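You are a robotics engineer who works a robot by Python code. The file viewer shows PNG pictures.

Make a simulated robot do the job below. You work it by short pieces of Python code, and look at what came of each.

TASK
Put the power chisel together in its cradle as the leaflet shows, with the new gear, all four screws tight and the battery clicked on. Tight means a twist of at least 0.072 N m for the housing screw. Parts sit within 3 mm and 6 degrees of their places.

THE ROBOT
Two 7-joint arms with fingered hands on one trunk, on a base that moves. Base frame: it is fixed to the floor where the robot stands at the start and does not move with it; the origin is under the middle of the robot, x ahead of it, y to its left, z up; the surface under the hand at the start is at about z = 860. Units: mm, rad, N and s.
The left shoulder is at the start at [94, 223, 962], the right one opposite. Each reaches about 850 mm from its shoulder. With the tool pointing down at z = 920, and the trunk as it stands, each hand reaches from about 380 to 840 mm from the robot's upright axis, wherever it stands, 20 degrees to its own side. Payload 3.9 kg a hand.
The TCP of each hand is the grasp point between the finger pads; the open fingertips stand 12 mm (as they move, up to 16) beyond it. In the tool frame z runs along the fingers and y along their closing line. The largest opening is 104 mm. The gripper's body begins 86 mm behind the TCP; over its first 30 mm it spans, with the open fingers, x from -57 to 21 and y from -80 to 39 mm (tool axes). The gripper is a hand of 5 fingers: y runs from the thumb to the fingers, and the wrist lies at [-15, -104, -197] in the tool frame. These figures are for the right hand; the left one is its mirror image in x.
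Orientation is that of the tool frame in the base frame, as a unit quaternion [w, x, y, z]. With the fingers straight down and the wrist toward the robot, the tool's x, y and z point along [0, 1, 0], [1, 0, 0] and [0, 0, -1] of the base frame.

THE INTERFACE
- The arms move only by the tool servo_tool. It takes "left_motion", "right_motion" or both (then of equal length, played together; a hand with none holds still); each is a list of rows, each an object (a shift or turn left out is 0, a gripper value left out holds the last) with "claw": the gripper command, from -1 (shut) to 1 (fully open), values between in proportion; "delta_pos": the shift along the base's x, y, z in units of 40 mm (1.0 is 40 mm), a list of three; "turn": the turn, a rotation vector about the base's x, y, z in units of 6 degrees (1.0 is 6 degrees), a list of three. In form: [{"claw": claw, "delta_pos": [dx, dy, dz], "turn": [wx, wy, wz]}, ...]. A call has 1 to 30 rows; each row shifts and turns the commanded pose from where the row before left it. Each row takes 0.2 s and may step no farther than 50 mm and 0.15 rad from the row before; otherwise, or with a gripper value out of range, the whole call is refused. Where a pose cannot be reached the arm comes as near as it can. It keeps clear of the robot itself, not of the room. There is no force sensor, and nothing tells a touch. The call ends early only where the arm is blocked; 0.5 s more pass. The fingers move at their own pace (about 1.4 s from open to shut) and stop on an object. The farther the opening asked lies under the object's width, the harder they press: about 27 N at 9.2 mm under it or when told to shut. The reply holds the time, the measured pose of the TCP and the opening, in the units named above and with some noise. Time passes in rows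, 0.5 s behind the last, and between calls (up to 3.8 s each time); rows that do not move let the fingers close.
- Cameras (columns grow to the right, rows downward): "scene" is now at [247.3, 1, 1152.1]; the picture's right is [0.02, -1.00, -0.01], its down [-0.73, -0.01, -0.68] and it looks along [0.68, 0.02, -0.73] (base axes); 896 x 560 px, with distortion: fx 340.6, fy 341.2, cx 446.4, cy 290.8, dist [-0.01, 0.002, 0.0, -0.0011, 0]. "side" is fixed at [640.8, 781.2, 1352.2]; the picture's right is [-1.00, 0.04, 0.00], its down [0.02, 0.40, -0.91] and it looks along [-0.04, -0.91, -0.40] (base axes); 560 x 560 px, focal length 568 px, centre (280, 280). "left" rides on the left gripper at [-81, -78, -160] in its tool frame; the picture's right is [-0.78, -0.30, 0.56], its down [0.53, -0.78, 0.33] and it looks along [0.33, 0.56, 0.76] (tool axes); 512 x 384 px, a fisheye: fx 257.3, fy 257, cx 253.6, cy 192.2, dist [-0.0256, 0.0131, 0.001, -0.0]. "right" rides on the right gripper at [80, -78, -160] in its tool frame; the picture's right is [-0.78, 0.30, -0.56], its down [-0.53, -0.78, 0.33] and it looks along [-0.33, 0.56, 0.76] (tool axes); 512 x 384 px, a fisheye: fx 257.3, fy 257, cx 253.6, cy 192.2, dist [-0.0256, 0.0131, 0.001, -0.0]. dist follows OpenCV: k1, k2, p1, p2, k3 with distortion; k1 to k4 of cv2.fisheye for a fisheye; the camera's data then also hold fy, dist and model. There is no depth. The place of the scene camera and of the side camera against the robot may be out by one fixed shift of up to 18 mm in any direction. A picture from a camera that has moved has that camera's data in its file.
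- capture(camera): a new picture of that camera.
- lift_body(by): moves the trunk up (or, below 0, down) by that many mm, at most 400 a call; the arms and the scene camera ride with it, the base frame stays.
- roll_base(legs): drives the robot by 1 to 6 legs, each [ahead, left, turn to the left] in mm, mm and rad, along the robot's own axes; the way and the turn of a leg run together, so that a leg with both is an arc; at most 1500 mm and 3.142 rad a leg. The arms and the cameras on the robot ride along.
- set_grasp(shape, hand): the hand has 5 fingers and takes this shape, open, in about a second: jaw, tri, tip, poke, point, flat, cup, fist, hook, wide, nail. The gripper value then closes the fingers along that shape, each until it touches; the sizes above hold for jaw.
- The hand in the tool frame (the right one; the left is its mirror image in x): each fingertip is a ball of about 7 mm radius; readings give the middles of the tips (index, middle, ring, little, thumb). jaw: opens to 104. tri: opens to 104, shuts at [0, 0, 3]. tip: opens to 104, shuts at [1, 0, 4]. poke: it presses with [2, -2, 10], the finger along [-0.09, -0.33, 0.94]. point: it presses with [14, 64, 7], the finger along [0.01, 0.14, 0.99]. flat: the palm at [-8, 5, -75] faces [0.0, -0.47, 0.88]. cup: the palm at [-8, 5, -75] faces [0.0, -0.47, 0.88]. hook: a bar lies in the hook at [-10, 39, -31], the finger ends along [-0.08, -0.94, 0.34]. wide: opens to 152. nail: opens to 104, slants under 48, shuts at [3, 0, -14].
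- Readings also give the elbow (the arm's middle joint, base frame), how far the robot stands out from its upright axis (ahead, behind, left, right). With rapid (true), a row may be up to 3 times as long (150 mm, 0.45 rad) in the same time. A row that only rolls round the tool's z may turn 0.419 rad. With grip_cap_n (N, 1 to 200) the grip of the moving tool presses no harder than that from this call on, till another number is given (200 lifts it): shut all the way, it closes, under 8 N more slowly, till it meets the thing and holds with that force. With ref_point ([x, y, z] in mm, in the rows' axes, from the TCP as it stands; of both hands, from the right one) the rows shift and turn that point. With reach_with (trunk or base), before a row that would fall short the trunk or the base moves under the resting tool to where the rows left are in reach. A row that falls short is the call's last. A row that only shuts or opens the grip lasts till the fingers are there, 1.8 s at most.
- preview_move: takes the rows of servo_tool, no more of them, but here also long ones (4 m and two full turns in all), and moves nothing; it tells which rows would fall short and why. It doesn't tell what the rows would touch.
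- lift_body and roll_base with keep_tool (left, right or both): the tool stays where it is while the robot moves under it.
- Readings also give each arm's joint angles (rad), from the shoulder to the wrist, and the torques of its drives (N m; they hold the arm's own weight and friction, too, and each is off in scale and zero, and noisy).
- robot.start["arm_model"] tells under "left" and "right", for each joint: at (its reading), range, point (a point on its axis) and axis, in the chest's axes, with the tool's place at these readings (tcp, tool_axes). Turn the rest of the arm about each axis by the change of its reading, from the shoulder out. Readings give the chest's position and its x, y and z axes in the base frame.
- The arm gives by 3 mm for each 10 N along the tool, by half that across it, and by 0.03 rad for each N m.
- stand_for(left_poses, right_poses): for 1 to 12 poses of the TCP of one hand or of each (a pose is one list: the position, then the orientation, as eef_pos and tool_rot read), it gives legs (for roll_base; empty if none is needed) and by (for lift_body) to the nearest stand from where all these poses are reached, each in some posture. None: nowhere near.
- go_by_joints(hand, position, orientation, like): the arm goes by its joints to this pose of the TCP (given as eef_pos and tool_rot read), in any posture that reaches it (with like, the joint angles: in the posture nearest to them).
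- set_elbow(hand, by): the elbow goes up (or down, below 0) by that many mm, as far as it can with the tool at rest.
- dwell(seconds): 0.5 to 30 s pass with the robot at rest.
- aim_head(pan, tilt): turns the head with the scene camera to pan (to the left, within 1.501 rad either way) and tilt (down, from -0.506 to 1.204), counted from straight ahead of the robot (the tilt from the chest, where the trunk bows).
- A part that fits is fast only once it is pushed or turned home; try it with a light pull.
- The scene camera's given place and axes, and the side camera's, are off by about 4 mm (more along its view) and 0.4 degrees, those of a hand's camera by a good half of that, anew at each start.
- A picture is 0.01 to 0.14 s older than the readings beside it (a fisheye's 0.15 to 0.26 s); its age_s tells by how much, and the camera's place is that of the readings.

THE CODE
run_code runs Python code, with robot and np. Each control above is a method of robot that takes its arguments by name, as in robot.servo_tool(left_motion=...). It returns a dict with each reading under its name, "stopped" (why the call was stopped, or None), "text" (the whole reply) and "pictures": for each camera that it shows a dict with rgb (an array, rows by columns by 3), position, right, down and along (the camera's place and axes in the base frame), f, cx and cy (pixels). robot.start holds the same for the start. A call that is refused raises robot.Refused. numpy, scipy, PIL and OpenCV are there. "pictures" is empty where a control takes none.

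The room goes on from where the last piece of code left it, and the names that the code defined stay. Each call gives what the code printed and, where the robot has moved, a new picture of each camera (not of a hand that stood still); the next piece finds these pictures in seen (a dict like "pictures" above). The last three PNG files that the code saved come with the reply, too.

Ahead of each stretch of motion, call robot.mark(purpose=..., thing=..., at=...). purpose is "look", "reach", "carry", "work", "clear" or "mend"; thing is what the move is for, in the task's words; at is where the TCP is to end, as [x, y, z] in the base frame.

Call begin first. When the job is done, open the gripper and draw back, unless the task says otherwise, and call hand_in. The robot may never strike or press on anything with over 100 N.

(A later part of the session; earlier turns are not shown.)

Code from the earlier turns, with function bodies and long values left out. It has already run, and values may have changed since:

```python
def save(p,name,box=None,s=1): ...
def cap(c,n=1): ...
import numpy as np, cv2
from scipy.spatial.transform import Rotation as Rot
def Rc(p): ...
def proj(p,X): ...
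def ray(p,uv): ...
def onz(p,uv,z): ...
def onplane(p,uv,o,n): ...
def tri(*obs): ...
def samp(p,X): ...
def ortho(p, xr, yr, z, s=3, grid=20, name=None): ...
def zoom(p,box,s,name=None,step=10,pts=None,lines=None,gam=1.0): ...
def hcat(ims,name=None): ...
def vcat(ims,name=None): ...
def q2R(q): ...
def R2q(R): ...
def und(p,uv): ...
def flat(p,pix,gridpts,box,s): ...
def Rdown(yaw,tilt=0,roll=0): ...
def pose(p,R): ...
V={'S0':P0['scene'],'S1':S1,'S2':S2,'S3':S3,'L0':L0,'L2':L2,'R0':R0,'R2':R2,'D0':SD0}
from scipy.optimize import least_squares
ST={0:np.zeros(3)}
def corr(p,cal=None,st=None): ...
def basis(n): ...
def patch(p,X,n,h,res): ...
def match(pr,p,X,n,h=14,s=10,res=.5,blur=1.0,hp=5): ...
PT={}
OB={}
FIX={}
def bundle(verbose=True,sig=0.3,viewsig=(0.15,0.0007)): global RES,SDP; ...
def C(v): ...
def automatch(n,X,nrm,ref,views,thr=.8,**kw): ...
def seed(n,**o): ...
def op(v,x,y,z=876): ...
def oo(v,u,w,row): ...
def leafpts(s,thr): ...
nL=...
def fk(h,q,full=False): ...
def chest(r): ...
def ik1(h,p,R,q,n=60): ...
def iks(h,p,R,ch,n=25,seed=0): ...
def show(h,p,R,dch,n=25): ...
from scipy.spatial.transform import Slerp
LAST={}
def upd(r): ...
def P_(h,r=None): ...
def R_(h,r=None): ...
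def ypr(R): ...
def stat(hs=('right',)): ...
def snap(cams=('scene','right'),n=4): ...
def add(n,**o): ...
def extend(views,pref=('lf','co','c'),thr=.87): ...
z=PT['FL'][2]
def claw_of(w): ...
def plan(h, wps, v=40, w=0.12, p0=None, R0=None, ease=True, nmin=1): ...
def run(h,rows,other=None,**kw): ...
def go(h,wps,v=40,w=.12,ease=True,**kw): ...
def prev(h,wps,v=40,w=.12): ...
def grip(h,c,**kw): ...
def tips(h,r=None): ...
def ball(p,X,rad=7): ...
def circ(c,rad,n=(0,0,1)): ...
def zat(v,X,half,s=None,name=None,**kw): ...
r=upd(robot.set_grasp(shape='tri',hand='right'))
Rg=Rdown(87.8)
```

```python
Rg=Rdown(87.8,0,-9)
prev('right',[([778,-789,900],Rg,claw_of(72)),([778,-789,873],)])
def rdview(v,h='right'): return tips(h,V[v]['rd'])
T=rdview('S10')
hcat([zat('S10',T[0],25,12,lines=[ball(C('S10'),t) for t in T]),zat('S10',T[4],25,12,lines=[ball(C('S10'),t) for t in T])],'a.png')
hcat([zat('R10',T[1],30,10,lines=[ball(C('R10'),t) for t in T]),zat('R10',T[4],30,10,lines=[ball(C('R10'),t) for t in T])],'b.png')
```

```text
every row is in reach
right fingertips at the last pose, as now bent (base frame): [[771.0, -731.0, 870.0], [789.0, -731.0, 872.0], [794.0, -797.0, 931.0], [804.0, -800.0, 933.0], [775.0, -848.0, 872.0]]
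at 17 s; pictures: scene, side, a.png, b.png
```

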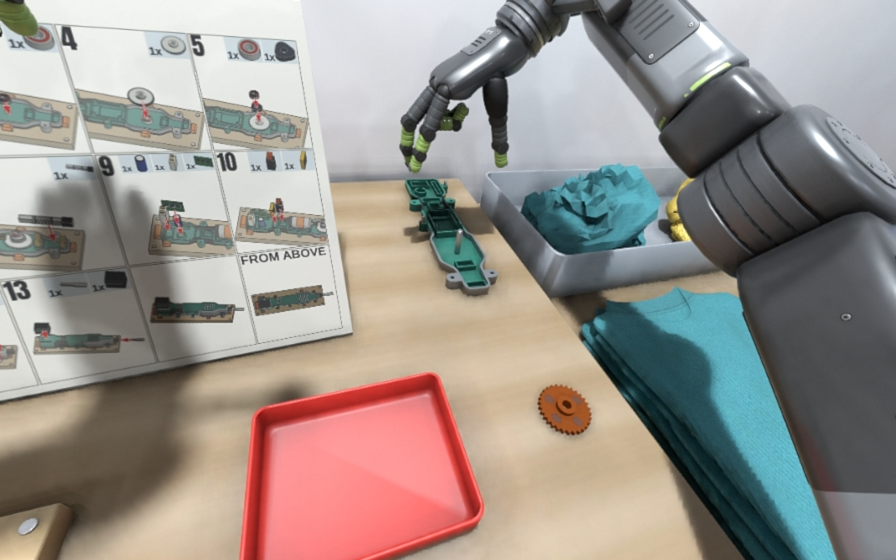

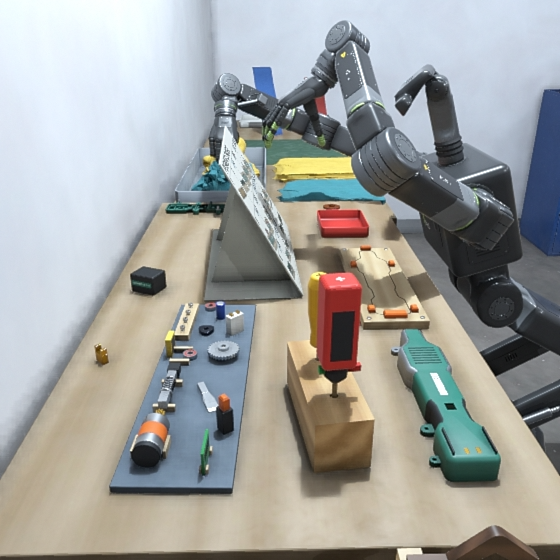

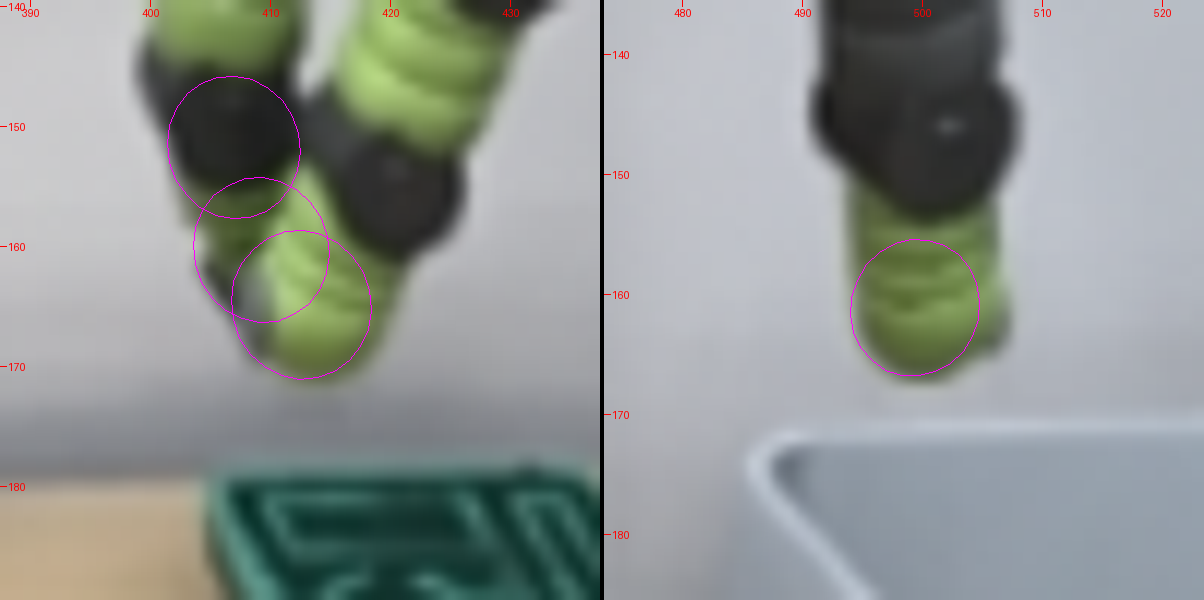

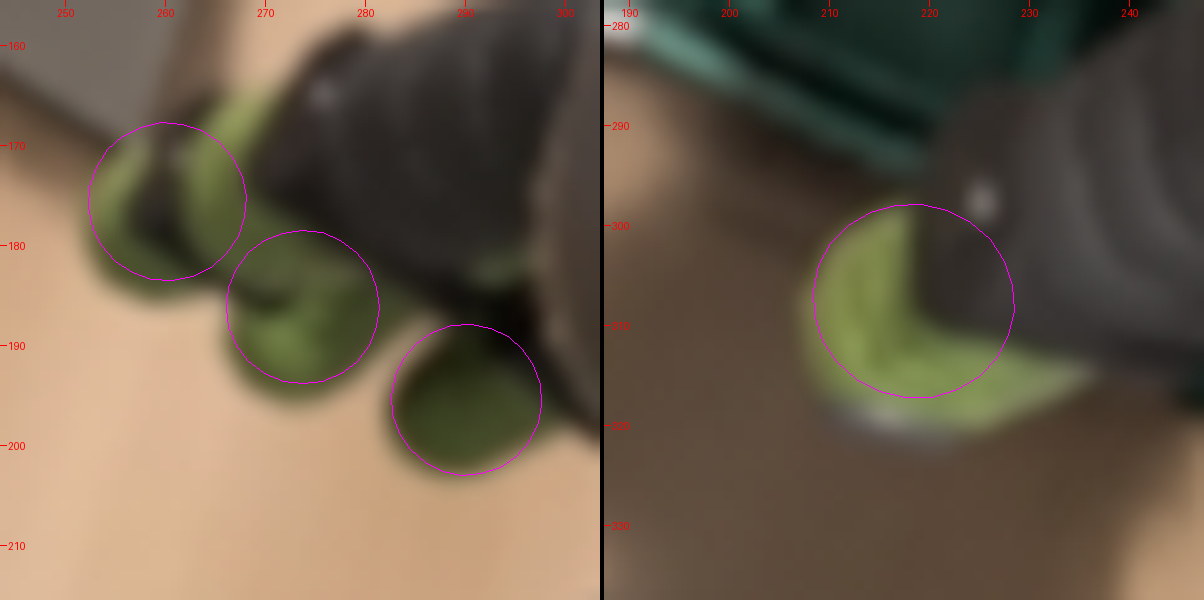

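```python
for n,i,o in [('t10i',0,dict(S10=(413.1,165.2),R10=(259.9,176.6))),('t10t',4,dict(S10=(499.7,161.3))),('t10m',1,dict(R10=(273.5,187.0))),('t10r',2,dict(R10=(289.8,195.9)))]:
    FIX[n]=T[i]
    for v,uv in o.items(): OB[(n,v)]=np.array(uv)
bundle(sig=.2)
for n in ['FL','FR','RR','post0','cA','cD']: print(n,PT[n],SDP[n])
go('right',[([778,-789,897],Rg,claw_of(72))],v=30)
stat(); print(LAST['right_fingertips']); print(tips('right'))
snap()
```

```text
scene [-1.81 -2.59  0.19] [-0.14  0.    0.12] sd [0.39 0.92 0.46] [0.04 0.03 0.03]
left [ 2.44 -0.35  1.09] [ 0.19 -0.26 -0.02] sd [0.36 0.43 0.37] [0.05 0.05 0.04]
right [ 2.82 -0.8  -2.72] [0.01 0.11 0.09] sd [0.31 0.36 0.42] [0.06 0.05 0.04]
side [-4.59 13.7  -1.03] [ 0.09  0.03 -0.02] sd [4.71 4.82 5.64] [0.27 0.27 0.22]
shift [  4.51   1.14 -12.71] [0.62 0.51 0.99]
{}
{'D0': (2, 0.0), 'L0': (14, 0.07), 'L10': (47, 0.1), 'L2': (90, 0.08), 'R0': (52, 0.14), 'R10': (7, 0.12), 'R2': (43, 0.14), 'S0': (55, 0.06), 'S1': (76, 0.09), 'S10': (51, 0.08), 'S2': (115, 0.15), 'S3': (83, 0.08)}
FL [ 622.9  -755.1   873.91] [0.27 0.21 0.3 ]
FR [ 621.01 -809.83  873.85] [0.26 0.24 0.31]
RR [ 815.85 -821.29  873.73] [0.51 0.32 0.48]
post0 [ 683.48 -784.61  899.72] [0.26 0.22 0.37]
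cA [454.89 -84.34 877.61] [0.45 0.33 0.41]
cD [ 354.6  -415.88  878.71] [0.42 0.28 0.55]
rows 6 err [1.  1.6 0.6] [ 0.16 -0.18  0.14]
right t 20.0 [ 779.  -787.4  897.6] yaw/pitch/roll [87.94 -0.16 -9.17] open 74.7 q [ 2.07  0.44 -1.43  0.61  2.08 -1.54 -1.34] elbow [460.5, -923.1, 1016.5]
[[8.4, 42.7, 4.6], [-8.2, 43.1, 4.1], [-24.9, -7.3, -55.2], [-35.5, -8.8, -61.6], [-0.1, -43.8, 3.1]]
[[ 772.98 -744.44  891.84]
 [ 789.29 -744.63  894.98]
 [ 794.5  -795.43  956.04]
 [ 803.89 -797.29  964.05]
 [ 778.02 -831.18  894.43]]
views ['S11', 'R11']
at 20 s; pictures: scene, right, side
```

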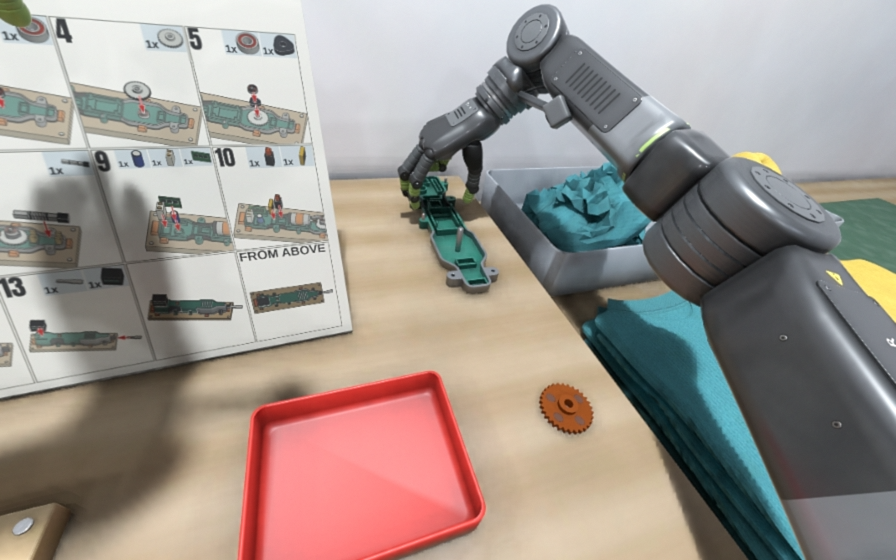

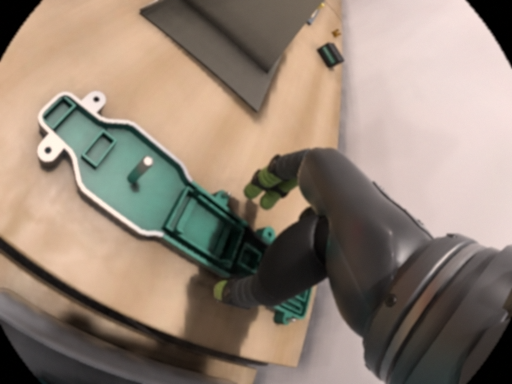

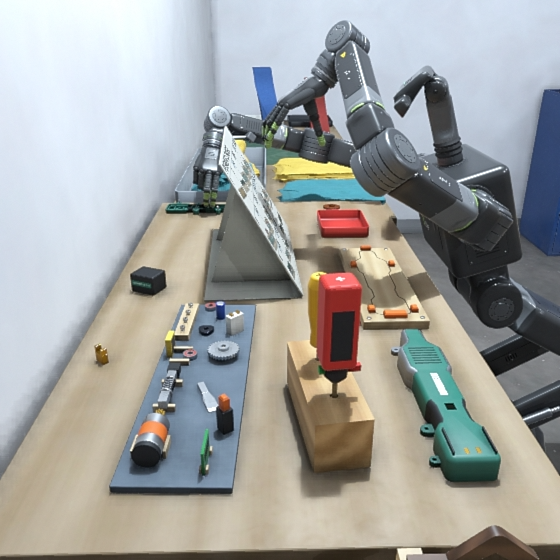

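```python
zoom(C('R11'),(25,80,285,300),5,'a.png',step=10,gam=.7,pts=[PT[n] for n in ['FL','FR','RR','post0']])
ortho(C('R11'),(585,835),(-840,-725),873.8,s=5.5,grid=10,name='b.png')
```

```text
at 20 s; pictures: a.png, b.png
```

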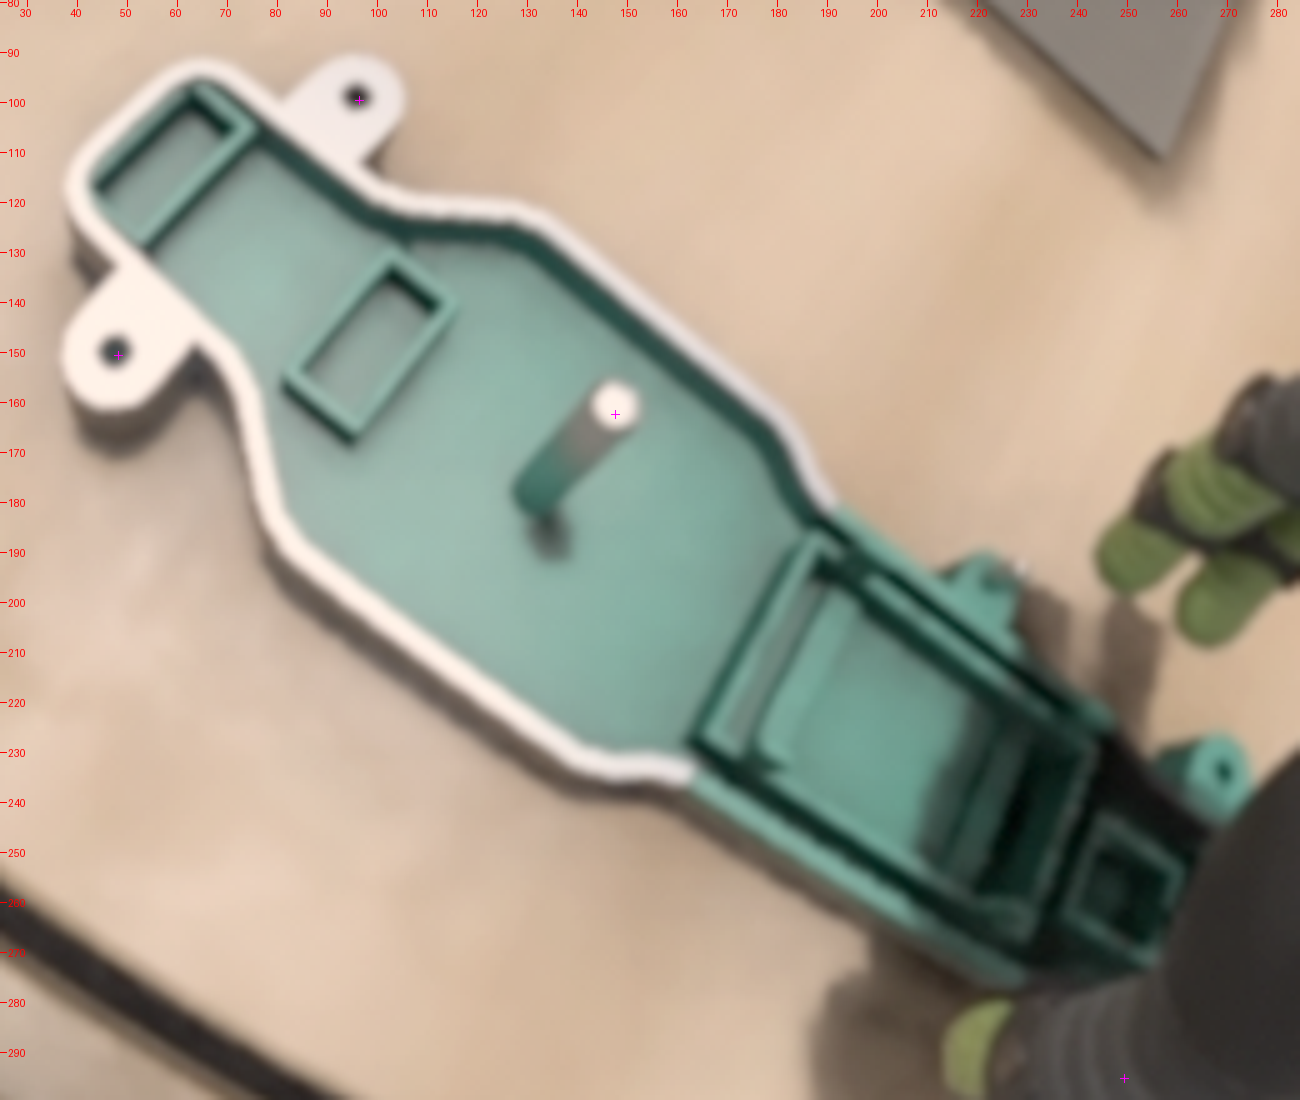

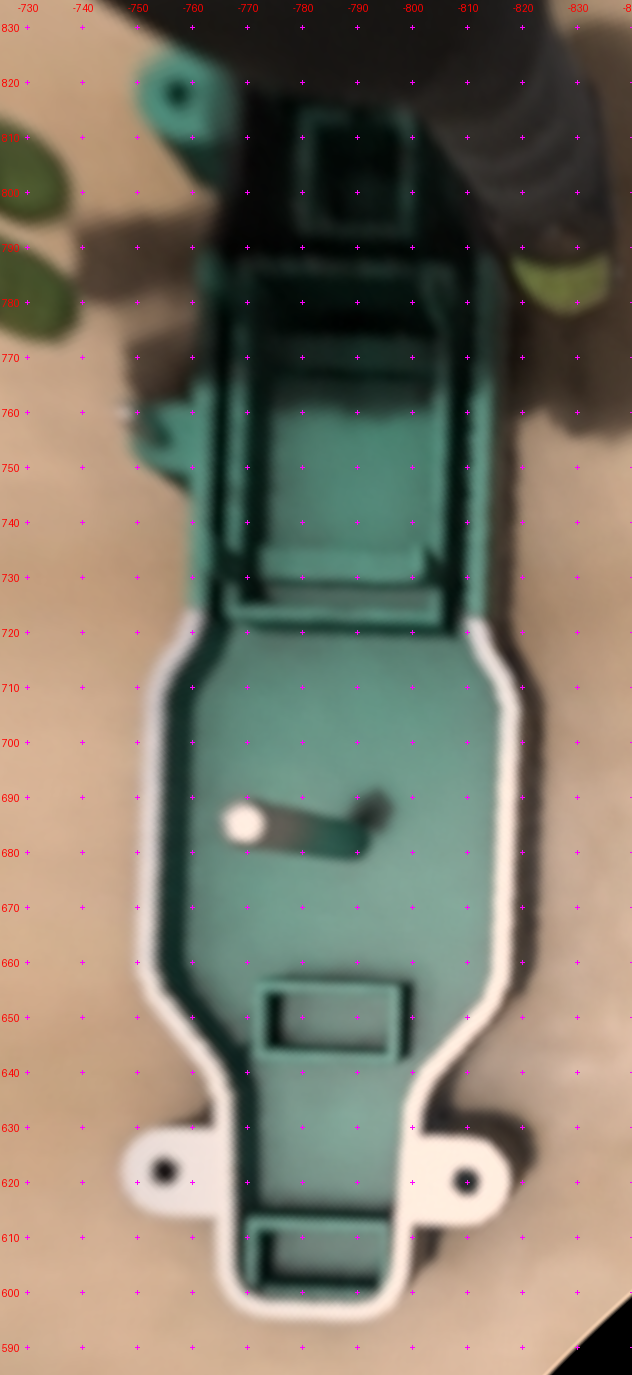

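```python
add('FL',R11=(95.8,98.7)); add('FR',R11=(47.6,149.6)); add('RL',R11=(269,233.8)); add('post0',R11=(147.6,160.7))
go('right',[([777,-788.3,873.3],Rg)],v=12)
stat()
grip('right',-1,grip_cap_n=20)
stat(); print(LAST['right_fingertips']); print(tips('right'))
snap()
```

```text
rows 3 err [-1.6 -0.3  0.3] [ 0.16 -0.18  0.14]
right t 21.1 [ 775.4 -788.6  873.6] yaw/pitch/roll [87.94 -0.16 -9.17] open 74.8 q [ 2.02  0.48 -1.42  0.7   2.07 -1.49 -1.33] elbow [459.6, -937.3, 1001.1]
right t 23.3 [ 775.6 -788.7  873.6] yaw/pitch/roll [87.95 -0.28 -9.17] open 45.9 q [ 2.02  0.48 -1.42  0.69  2.07 -1.49 -1.33] elbow [459.5, -935.4, 1003.6]
[[8.0, 31.7, 4.0], [-7.7, 30.4, 4.0], [-24.6, -7.6, -61.3], [-36.5, -6.4, -66.8], [0.4, -32.2, 3.3]]
[[ 769.48 -756.74  868.53]
 [ 784.92 -758.6   871.03]
 [ 789.82 -797.13  938.  ]
 [ 800.73 -796.35  945.33]
 [ 774.58 -820.87  870.12]]
views ['S12', 'R12']
at 23 s; pictures: scene, right, side
```

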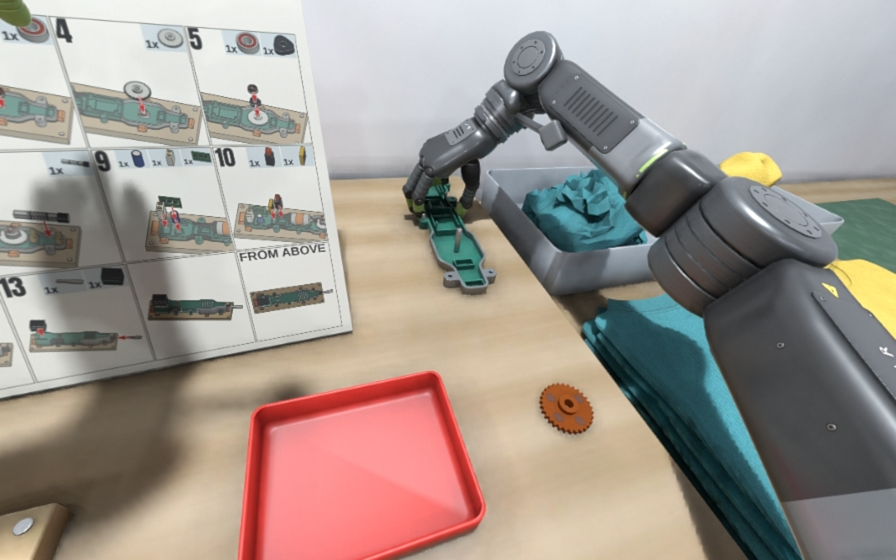

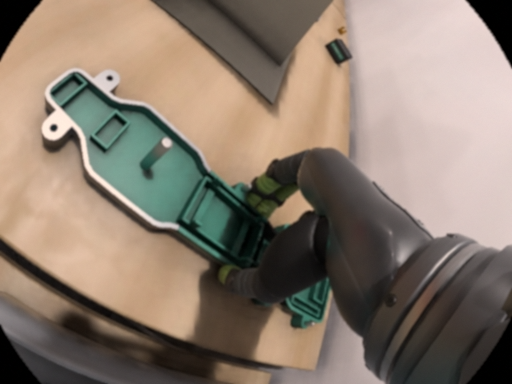

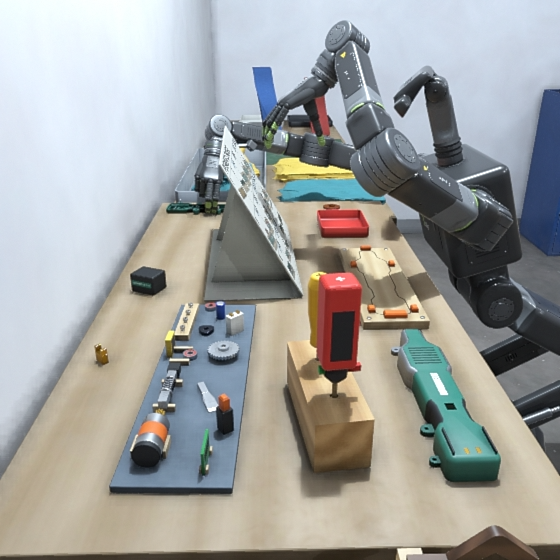

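```python
def Rl(yaw): return Rdown(yaw,0,-9)
wr=[([772,-789,925],Rl(88)),([640,-785,950],Rl(105)),([490,-730,950],Rl(150)),([425,-540,945],Rl(179))]
prev('right',wr)
ch=chest(LAST)
for p,R in [([420,-170,1150],Rdown(0,-20)),([420,-170,1150],Rdown(0,20)),([400,-150,1150],Rdown(20,-25)),([400,-150,1130],Rdown(-20,-25))]:
    print(p,R[:,2]); prev('left',[(p,R)])
    c,Rc_=ch; q,e=ik1('left',Rc_.T@(np.array(p)-c),Rc_.T@R,LAST['left_joint angles'])
    pts=fk('left',q,True)[2]@Rc_.T+c; print(q,e,pts[3],pts[5])
```

```text
every row is in reach
right fingertips at the last pose, as now bent (base frame): [[393.0, -548.0, 940.0], [394.0, -532.0, 942.0], [432.0, -526.0, 1009.0], [432.0, -516.0, 1017.0], [457.0, -542.0, 942.0]]
[420, -170, 1150] [ 0.34  0.   -0.94]
every row is in reach
left fingertips at the last pose, as now bent (base frame): [[474.0, -176.0, 1167.0], [475.0, -159.0, 1167.0], [475.0, -142.0, 1171.0], [466.0, -127.0, 1188.0], [364.0, -170.0, 1128.0]]
[ 2.56  1.35 -0.85  1.87  1.64 -1.98  0.5 ] 0.0 [ 219.94  -38.72 1021.86] [ 254.35 -155.02 1299.54]
[420, -170, 1150] [-0.34  0.   -0.94]
left hand would fall short: row 7, 8, 9, 10 (row 7: joint 1, 6 at its end (1 is at the shoulder); short by 16.0 mm and 0.017 rad; another posture of the arm reaches the last pose; with reach_with the robot looks for a place from which the rows are in reach)
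left fingertips at the last pose, as now bent (base frame): [[472.0, -176.0, 1128.0], [473.0, -159.0, 1126.0], [475.0, -142.0, 1130.0], [479.0, -127.0, 1149.0], [362.0, -170.0, 1169.0]]
[ 2.97  1.12 -1.74  1.5   1.92 -2.01  0.44] 0.254912726568358 [ 239.42  -68.61 1097.96] [ 415.55 -159.37 1327.2 ]
[400, -150, 1150] [ 0.4   0.14 -0.91]
left hand would fall short: row 10 (row 10: joint 1, 6 at its end (1 is at the shoulder); short by 19.0 mm and 0.035 rad; another posture of the arm reaches the last pose; with reach_with the robot looks for a place from which the rows are in reach)
left fingertips at the last pose, as now bent (base frame): [[452.0, -137.0, 1172.0], [447.0, -121.0, 1172.0], [441.0, -105.0, 1176.0], [426.0, -95.0, 1192.0], [350.0, -168.0, 1124.0]]
[ 2.97  1.42 -1.27  2.03  1.46 -2.01  0.71] 0.036935156027611105 [ 189.28  -34.83 1022.04] [ 231.28 -191.63 1277.9 ]
[400, -150, 1130] [ 0.4  -0.14 -0.91]
every row is in reach
left fingertips at the last pose, as now bent (base frame): [[448.0, -174.0, 1152.0], [455.0, -159.0, 1152.0], [460.0, -142.0, 1156.0], [455.0, -125.0, 1172.0], [350.0, -132.0, 1104.0]]
[ 2.16  1.59 -0.54  1.81  1.95 -1.74  0.12] 0.0 [160.87 -28.   975.29] [ 237.82  -75.05 1264.57]
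at 23 s; pictures: scene, side
```

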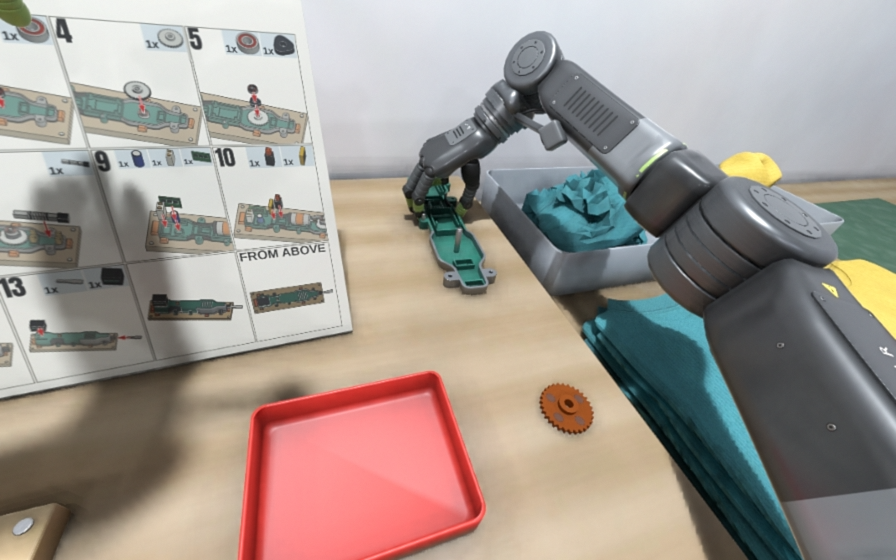

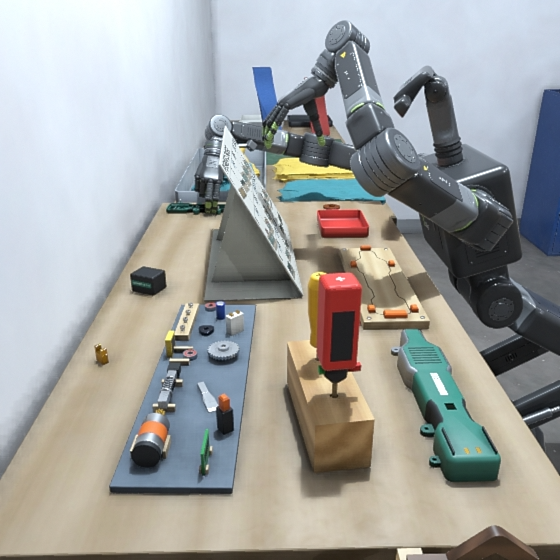

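```python
robot.mark(purpose="carry",thing="lower housing shell",at=[404,-222,893])
go('right',[([770,-789,925],Rl(88))],v=14)
stat(); snap()
hcat([zoom(C('R12'),(25,50,345,340),2.2,step=0),zoom(C('R13'),(25,50,345,340),2.2,step=0)],'a.png')
```

```text
rows 6 err [-0.5 -1.4  0.4] [-0.42 -0.05  0.01]
right t 25.0 [ 769.5 -790.4  925.4] yaw/pitch/roll [88.01  0.42 -9.07] open 45.0 q [ 2.11  0.44 -1.43  0.61  2.09 -1.58 -1.31] elbow [462.0, -924.1, 1031.1]
views ['S13', 'R13']
at 25 s; pictures: scene, right, side, a.png
```

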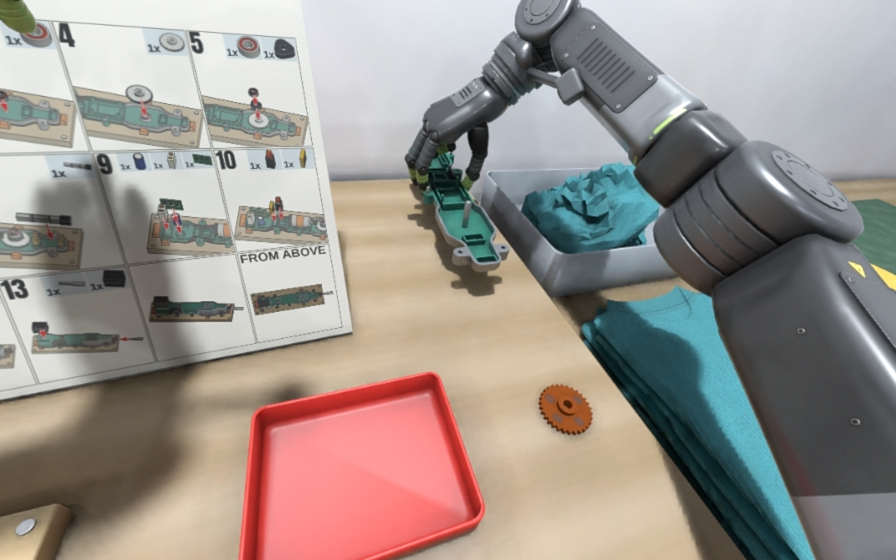

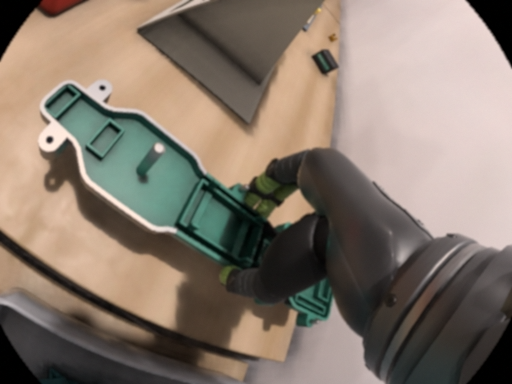

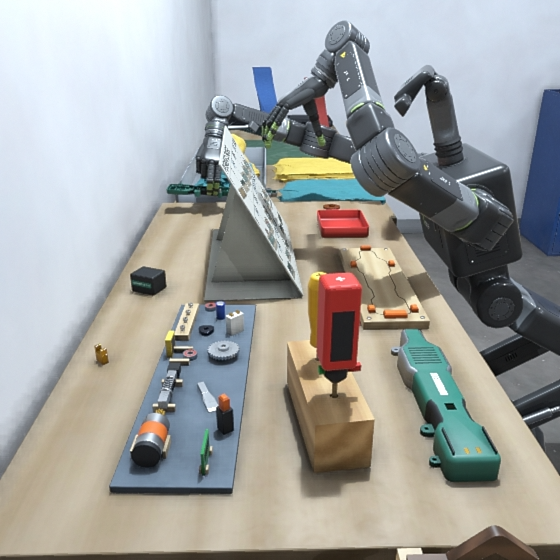

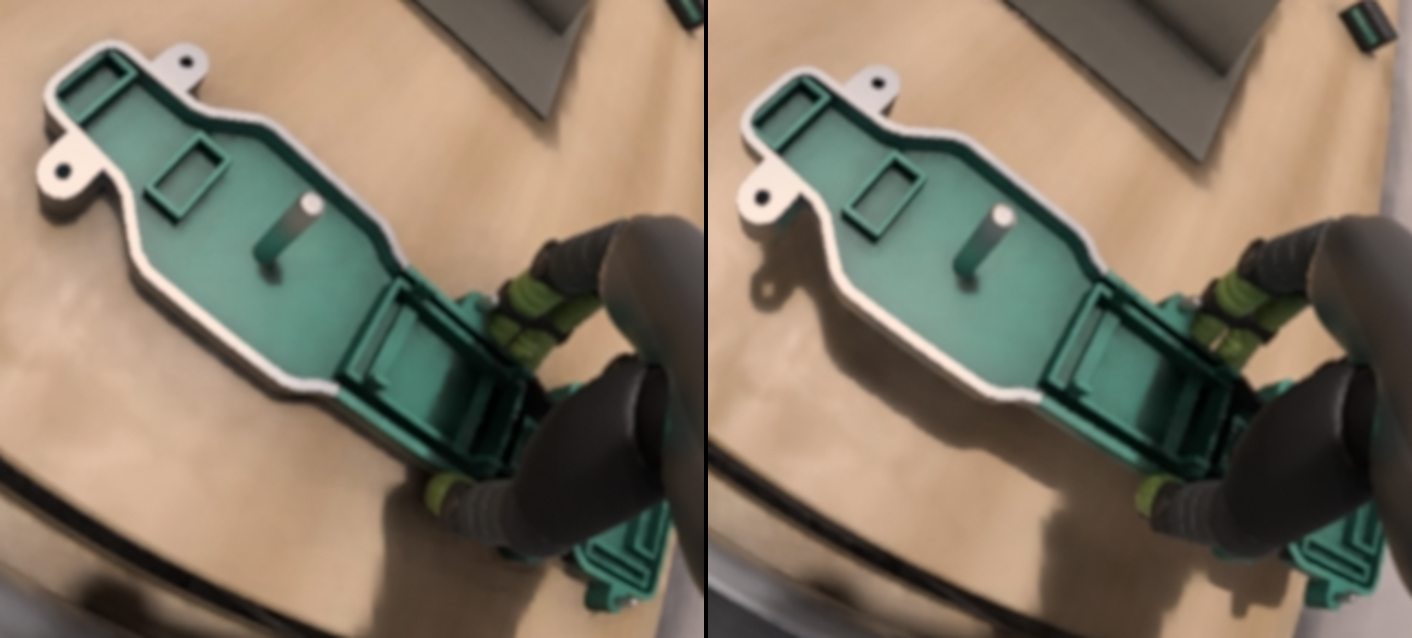

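```python
def blob(v,uv,rad=3,dark=True,it=4):
    g=V[v]['rgb'].astype(float).mean(-1); uv=np.array(uv,float)
    for i in range(it):
        x0,y0=np.round(uv).astype(int); k=int(rad)+2
        Y,X=np.mgrid[y0-k:y0+k+1,x0-k:x0+k+1]; G=g[Y,X]; d=np.hypot(X-uv[0],Y-uv[1])
        m=np.clip(rad+.5-d,0,1); G=-G if dark else G
        bg=np.median(G[(d>rad-.5)&(d<rad+1)]); pk=G[d<=rad].max()
        w=np.clip(G-(bg+.35*(pk-bg)),0,None)*m; uv=np.array([(w*X).sum(),(w*Y).sum()])/w.sum()
    return uv
bundle(verbose=False,sig=.2)
for n in ['FL','FR','RL','RR','post0']: print(n,PT[n],SDP[n])
print(tri((C('R13'),blob('R13',(102.5,87.6))),(C('S13'),blob('S13',(463,256),2.5))),tri((C('R13'),blob('R13',(49.5,139.5))),(C('S13'),blob('S13',(502,250),2.5))))
wr=[([640,-790,955],Rl(105)),([468,-745,955],Rl(150)),([420,-550,950],Rl(179))]
rows=plan('right',wr,v=35,w=.10)
rl=plan('left',[([400,-190,1135],Rdown(-20,-25))],v=35,w=.1)
print(len(rows),len(rl))
run('right',rows,rl); stat(('left','right'))
```

```text
FL [ 622.72 -755.16  874.07] [0.24 0.19 0.26]
FR [ 620.88 -809.83  874.03] [0.24 0.21 0.27]
RL [ 818.27 -757.51  873.89] [0.44 0.26 0.39]
RR [ 815.53 -821.19  873.92] [0.47 0.3  0.44]
post0 [ 683.3  -784.43  900.24] [0.22 0.2  0.33]
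(array([ 611.9, -760. ,  913.4]), [[-8.0, 2.1], [-4.5, -2.9]]) (array([ 613.7, -811.7,  917.5]), [[-0.7, 0.2], [-0.4, -0.1]])
19 11
left t 30.0 [ 398.6 -190.  1137.2] yaw/pitch/roll [-20.3  -25.12   0.1 ] open 103.7 q [ 2.57  1.53 -0.93  1.9   1.95 -1.72  0.27] elbow [170.2, -30.0, 988.0]
right t 30.0 [ 419.9 -549.   950.3] yaw/pitch/roll [178.73  -0.42  -8.92] open 44.4 q [ 2.09  0.21 -1.25  1.61  2.48 -1.76 -1.51] elbow [475.1, -849.3, 1041.3]
at 30 s; pictures: scene, right, left, side
```

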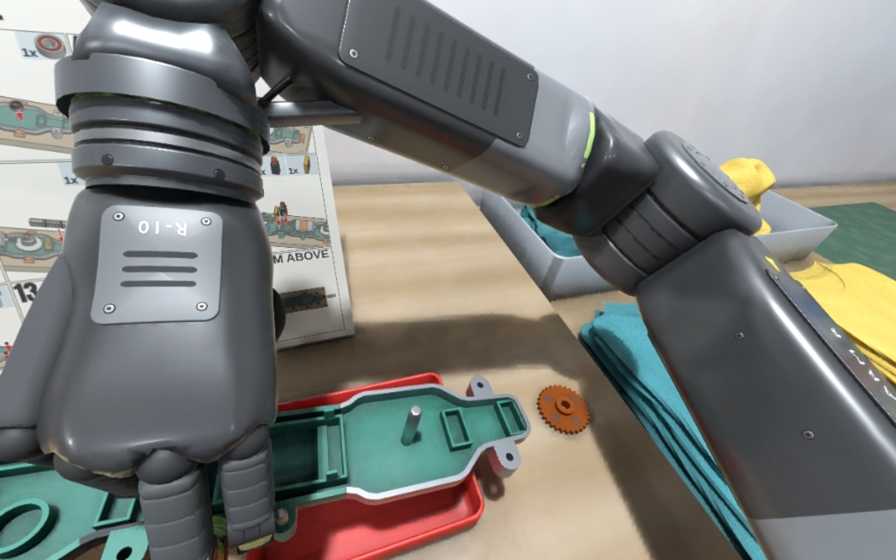

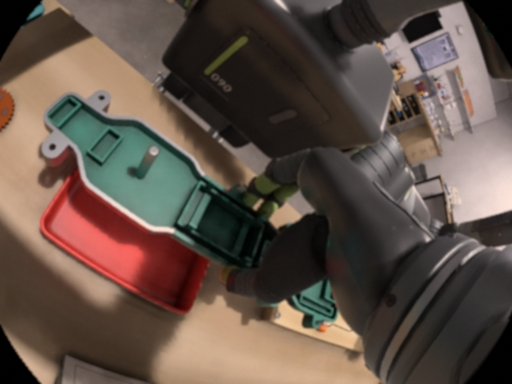

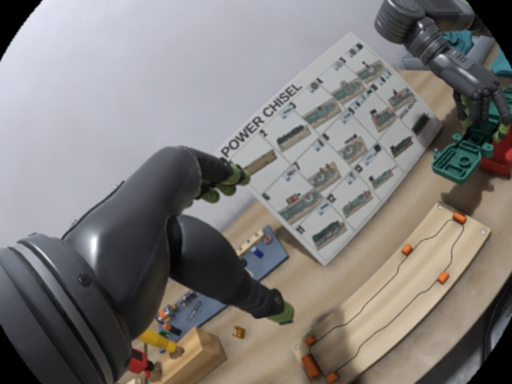

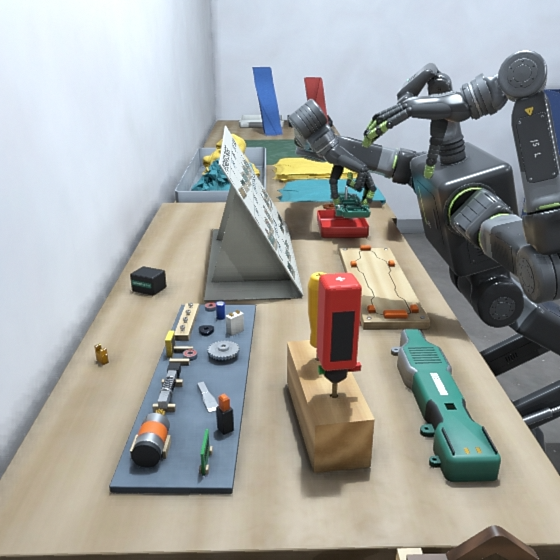

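```python
r=upd(robot.roll_base(legs=[[0,328,0]]))
r=upd(robot.aim_head(pan=0,tilt=0.85))
stat(); print(r['robot x, y, heading']); snap(('scene','right','left'))
```

```text
right t 33.5 [ 417.3 -214.4  948.3] yaw/pitch/roll [178.87  -0.17  -8.52] open 44.4 q [ 2.09  0.21 -1.25  1.61  2.48 -1.76 -1.5 ] elbow [476.9, -514.0, 1040.3]
[66.4, -245.8, 0.011]
views ['S14', 'R14', 'L14']
at 33 s; pictures: scene, right, left, side
```

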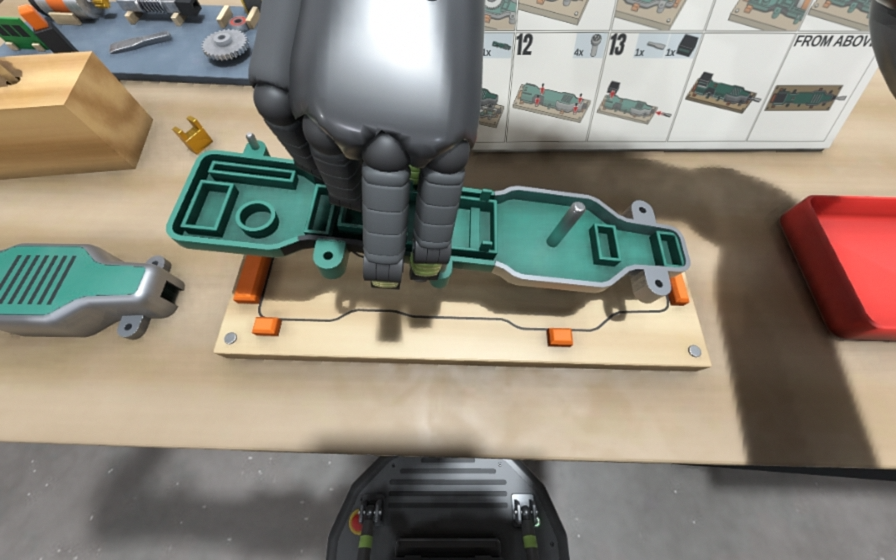

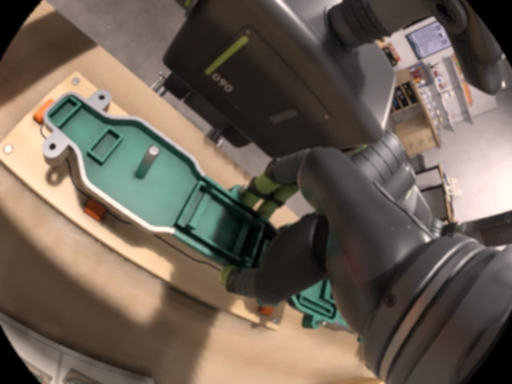

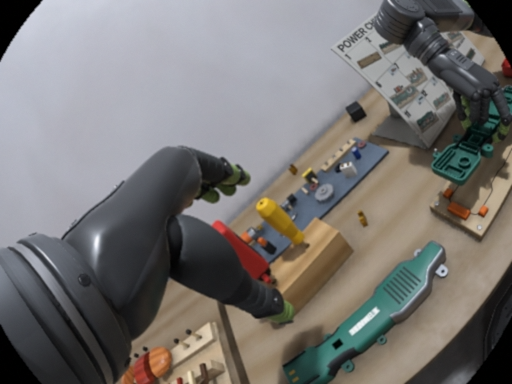

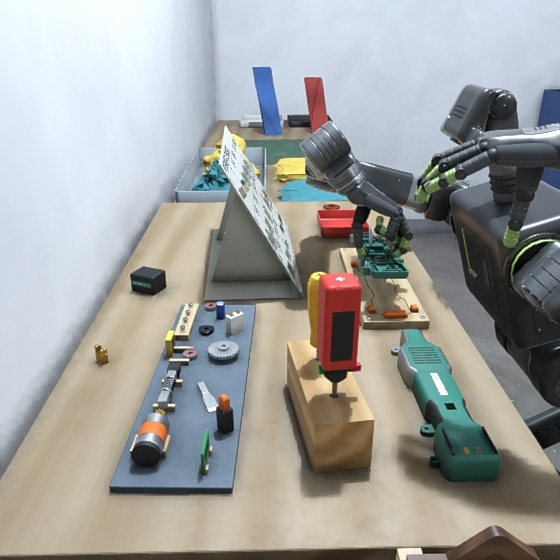

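```python
add('cB',S14=blob('S14',(230,339),5.5,dark=True)); 
zoom(C('S14'),(150,120,460,370),4.5,'a.png',step=10,pts=[PT[n] for n in ['cA','cB','cC','cD']])
zoom(C('S14'),(440,160,730,380),4.5,'b.png',step=10,pts=[PT[n] for n in ['cA','cB','cC','cD']])
del OB[('cB','S14')]
f=(PT['FL']+PT['FR'])/2; b=(PT['RL']+PT['RR'])/2; Y=(b-f); Y[2]=0; Y/=np.linalg.norm(Y); Z=np.array([0,0,1.]); X=np.cross(Y,Z)
Rs0=np.array([X,Y,Z]).T; o=f+Y*((PT['post0']-f)@Y); o[2]=860
SM={n:Rs0.T@(PT[n]-o) for n in ['FL','FR','RL','RR','post0']}; print(SM)
```

```text
{'FL': array([-27.35, -61.57,  14.07]), 'FR': array([ 27.35, -61.49,  14.03]), 'RL': array([-31.87, 133.93,  13.89]), 'RR': array([ 31.87, 133.44,  13.92]), 'post0': array([-0.22,  0.  , 40.24])}
at 33 s; pictures: a.png, b.png
```

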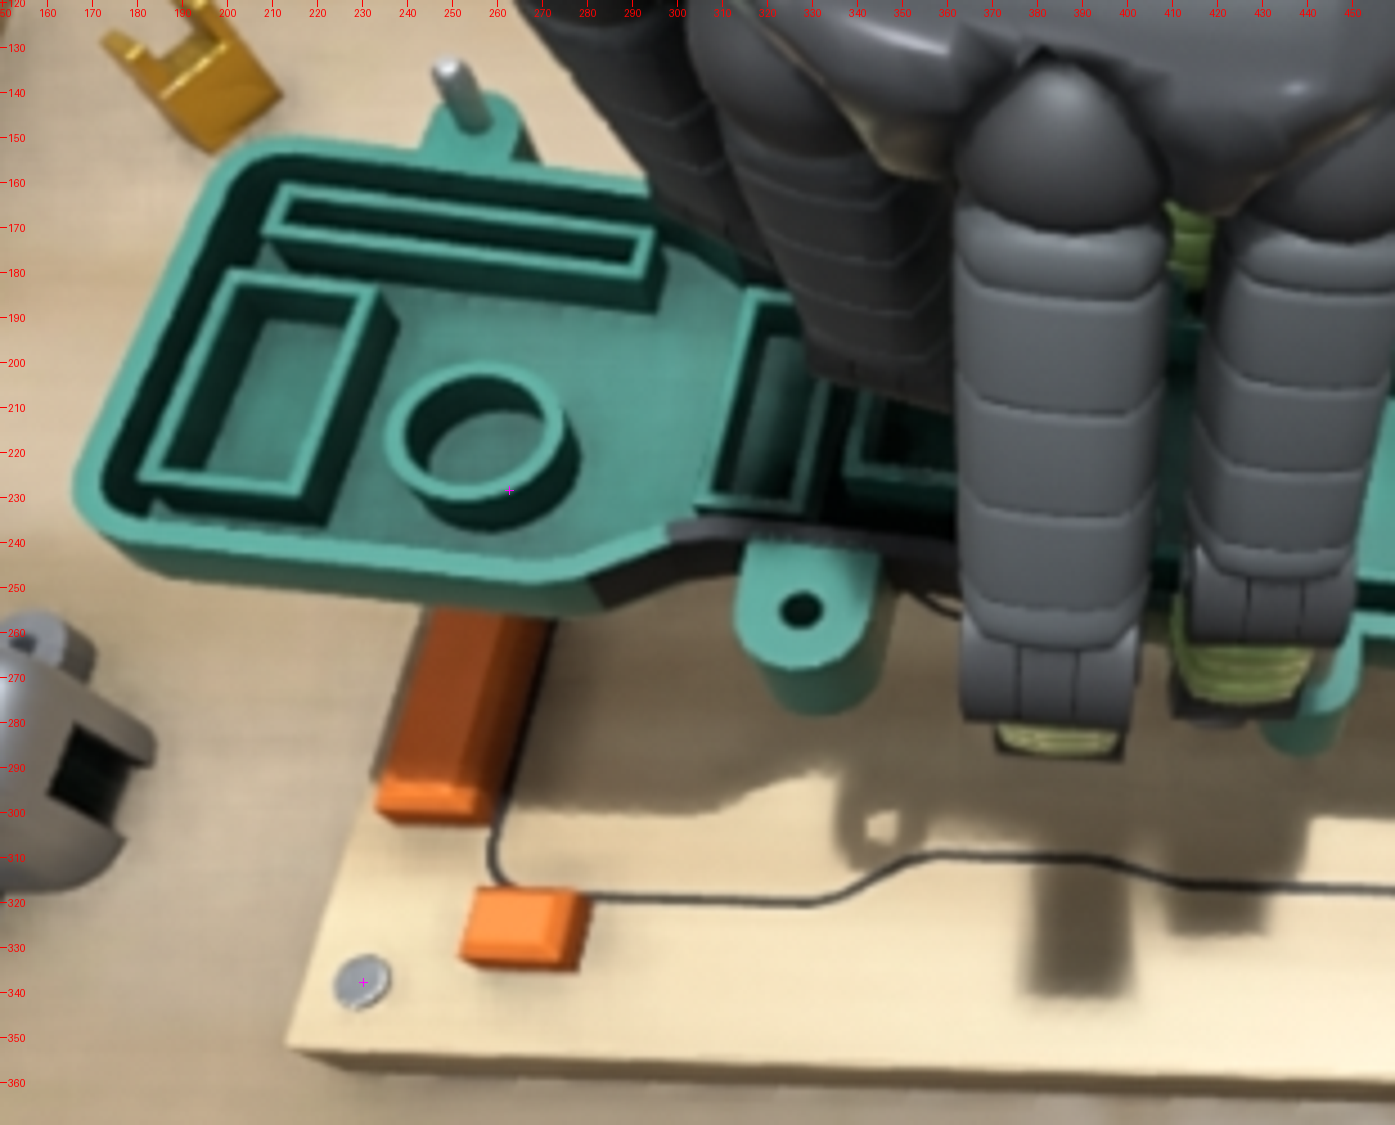

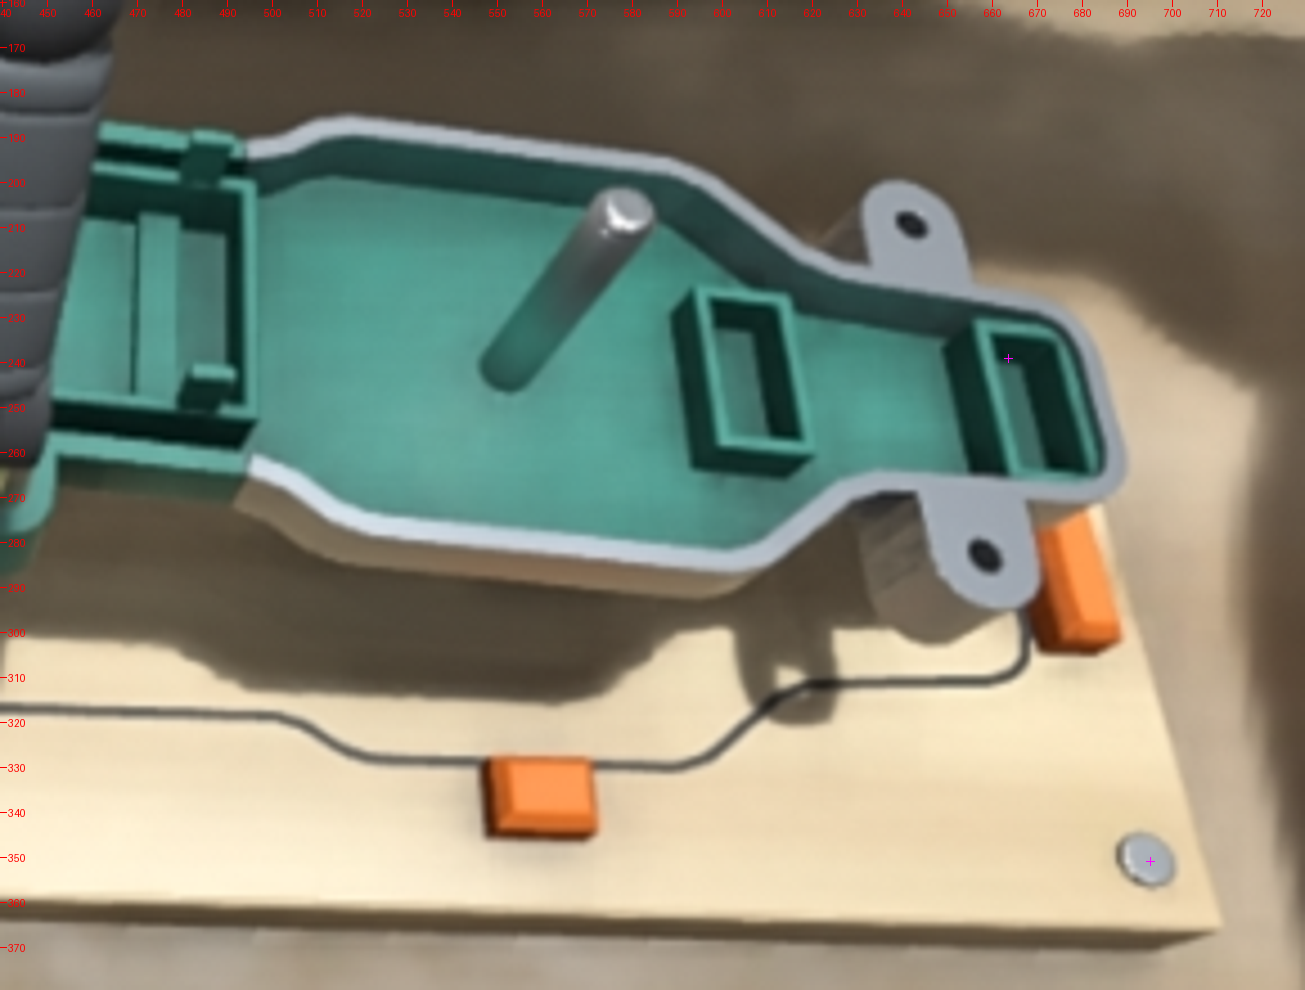

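```python
add('cB',S14=(229.8,337.6)); add('cD',S14=(694.1,350.3))
extend(['S14'],pref=('lf',))
zoom(C('R14'),(0,60,130,230),7,'b.png',step=10,pts=[PT[n] for n in ['cA','cB','cC','cD']])
bundle(sig=.2)
def pnp(obs,R0,t0,prior=None):
    # obs: (view, modelpoint, uv)
    def f(x):
        R=Rot.from_rotvec(x[3:]).as_matrix()@R0
        r=np.concatenate([proj(C(v),R@np.array(m,float)+t0+x[:3])-uv for v,m,uv in obs])
        return np.r_[r,x*prior] if prior is not None else r
    s=least_squares(f,np.zeros(6),loss='soft_l1',f_scale=.5)
    print('res',s.fun[:2*len(obs)].reshape(-1,2).round(1).tolist())
    return Rot.from_rotvec(s.x[3:]).as_matrix()@R0,t0+s.x[:3]
SM={'FL':(-27.35,-61.5,14),'FR':(27.35,-61.5,14),'RL':(-31.9,133.7,14),'RR':(31.9,133.7,14),'post':(0,0,40.2)}
ob=[('S14',SM['FL'],blob('S14',(658.3,282.8),5)),('S14',SM['FR'],blob('S14',(642,209),4.5)),('S14',SM['RL'],blob('S14',(327.5,255),6)),('S14',SM['post'],(578.6,206.5)),
    ('R14',SM['FL'],blob('R14',(102.5,98),3)),('R14',SM['FR'],blob('R14',(52,148),3.5)),('R14',SM['post'],(154,151))]
print([o[2] for o in ob])
Rsh,tsh=pnp(ob,np.eye(3),np.array([415,-300,930.]))
print(tsh,Rot.from_matrix(Rsh).as_euler('ZYX',degrees=True))
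a=ortho(C('S3'),(345,465),(-430,-70),877.6,s=4,grid=10); b=ortho(C('S14'),(345,465),(-430,-70),877.6,s=4,grid=10); c=ortho(C('R0'),(345,465),(-430,-70),877.6,s=4,grid=10)
vcat([a,b,c],'a.png')
```

```text
added 19
scene [-1.78 -2.32  0.34] [-0.13 -0.    0.12] sd [0.29 0.49 0.32] [0.04 0.02 0.03]
left [ 2.58 -0.42  1.06] [ 0.18 -0.26 -0.02] sd [0.35 0.4  0.35] [0.05 0.05 0.03]
right [ 2.87 -0.42 -2.56] [-0.03  0.09  0.07] sd [0.25 0.29 0.37] [0.05 0.05 0.04]
side [-4.75 13.55 -1.61] [ 0.09  0.03 -0.01] sd [4.71 4.83 5.61] [0.27 0.27 0.22]
shift [  4.69   1.02 -12.35] [0.48 0.38 0.62]
{}
{'D0': (2, 0.01), 'L0': (14, 0.07), 'L10': (47, 0.1), 'L2': (90, 0.09), 'R0': (52, 0.14), 'R10': (7, 0.18), 'R11': (4, 0.17), 'R2': (43, 0.14), 'S0': (55, 0.06), 'S1': (76, 0.09), 'S10': (51, 0.09), 'S14': (21, 0.09), 'S2': (115, 0.16), 'S3': (83, 0.08)}
[array([658.37, 283.09]), array([642.08, 209.53]), array([327.65, 255.24]), (578.6, 206.5), array([101.37,  96.96]), array([ 52.03, 146.16]), (154, 151)]
res [[-0.0, -0.0], [-0.1, -0.3], [-0.5, -0.1], [-0.5, 0.7], [0.1, -0.7], [-0.9, 0.0], [-0.6, -0.2]]
[ 412.54 -305.58  924.24] [-2.25 -0.63  7.16]
at 33 s; pictures: b.png, a.png
```

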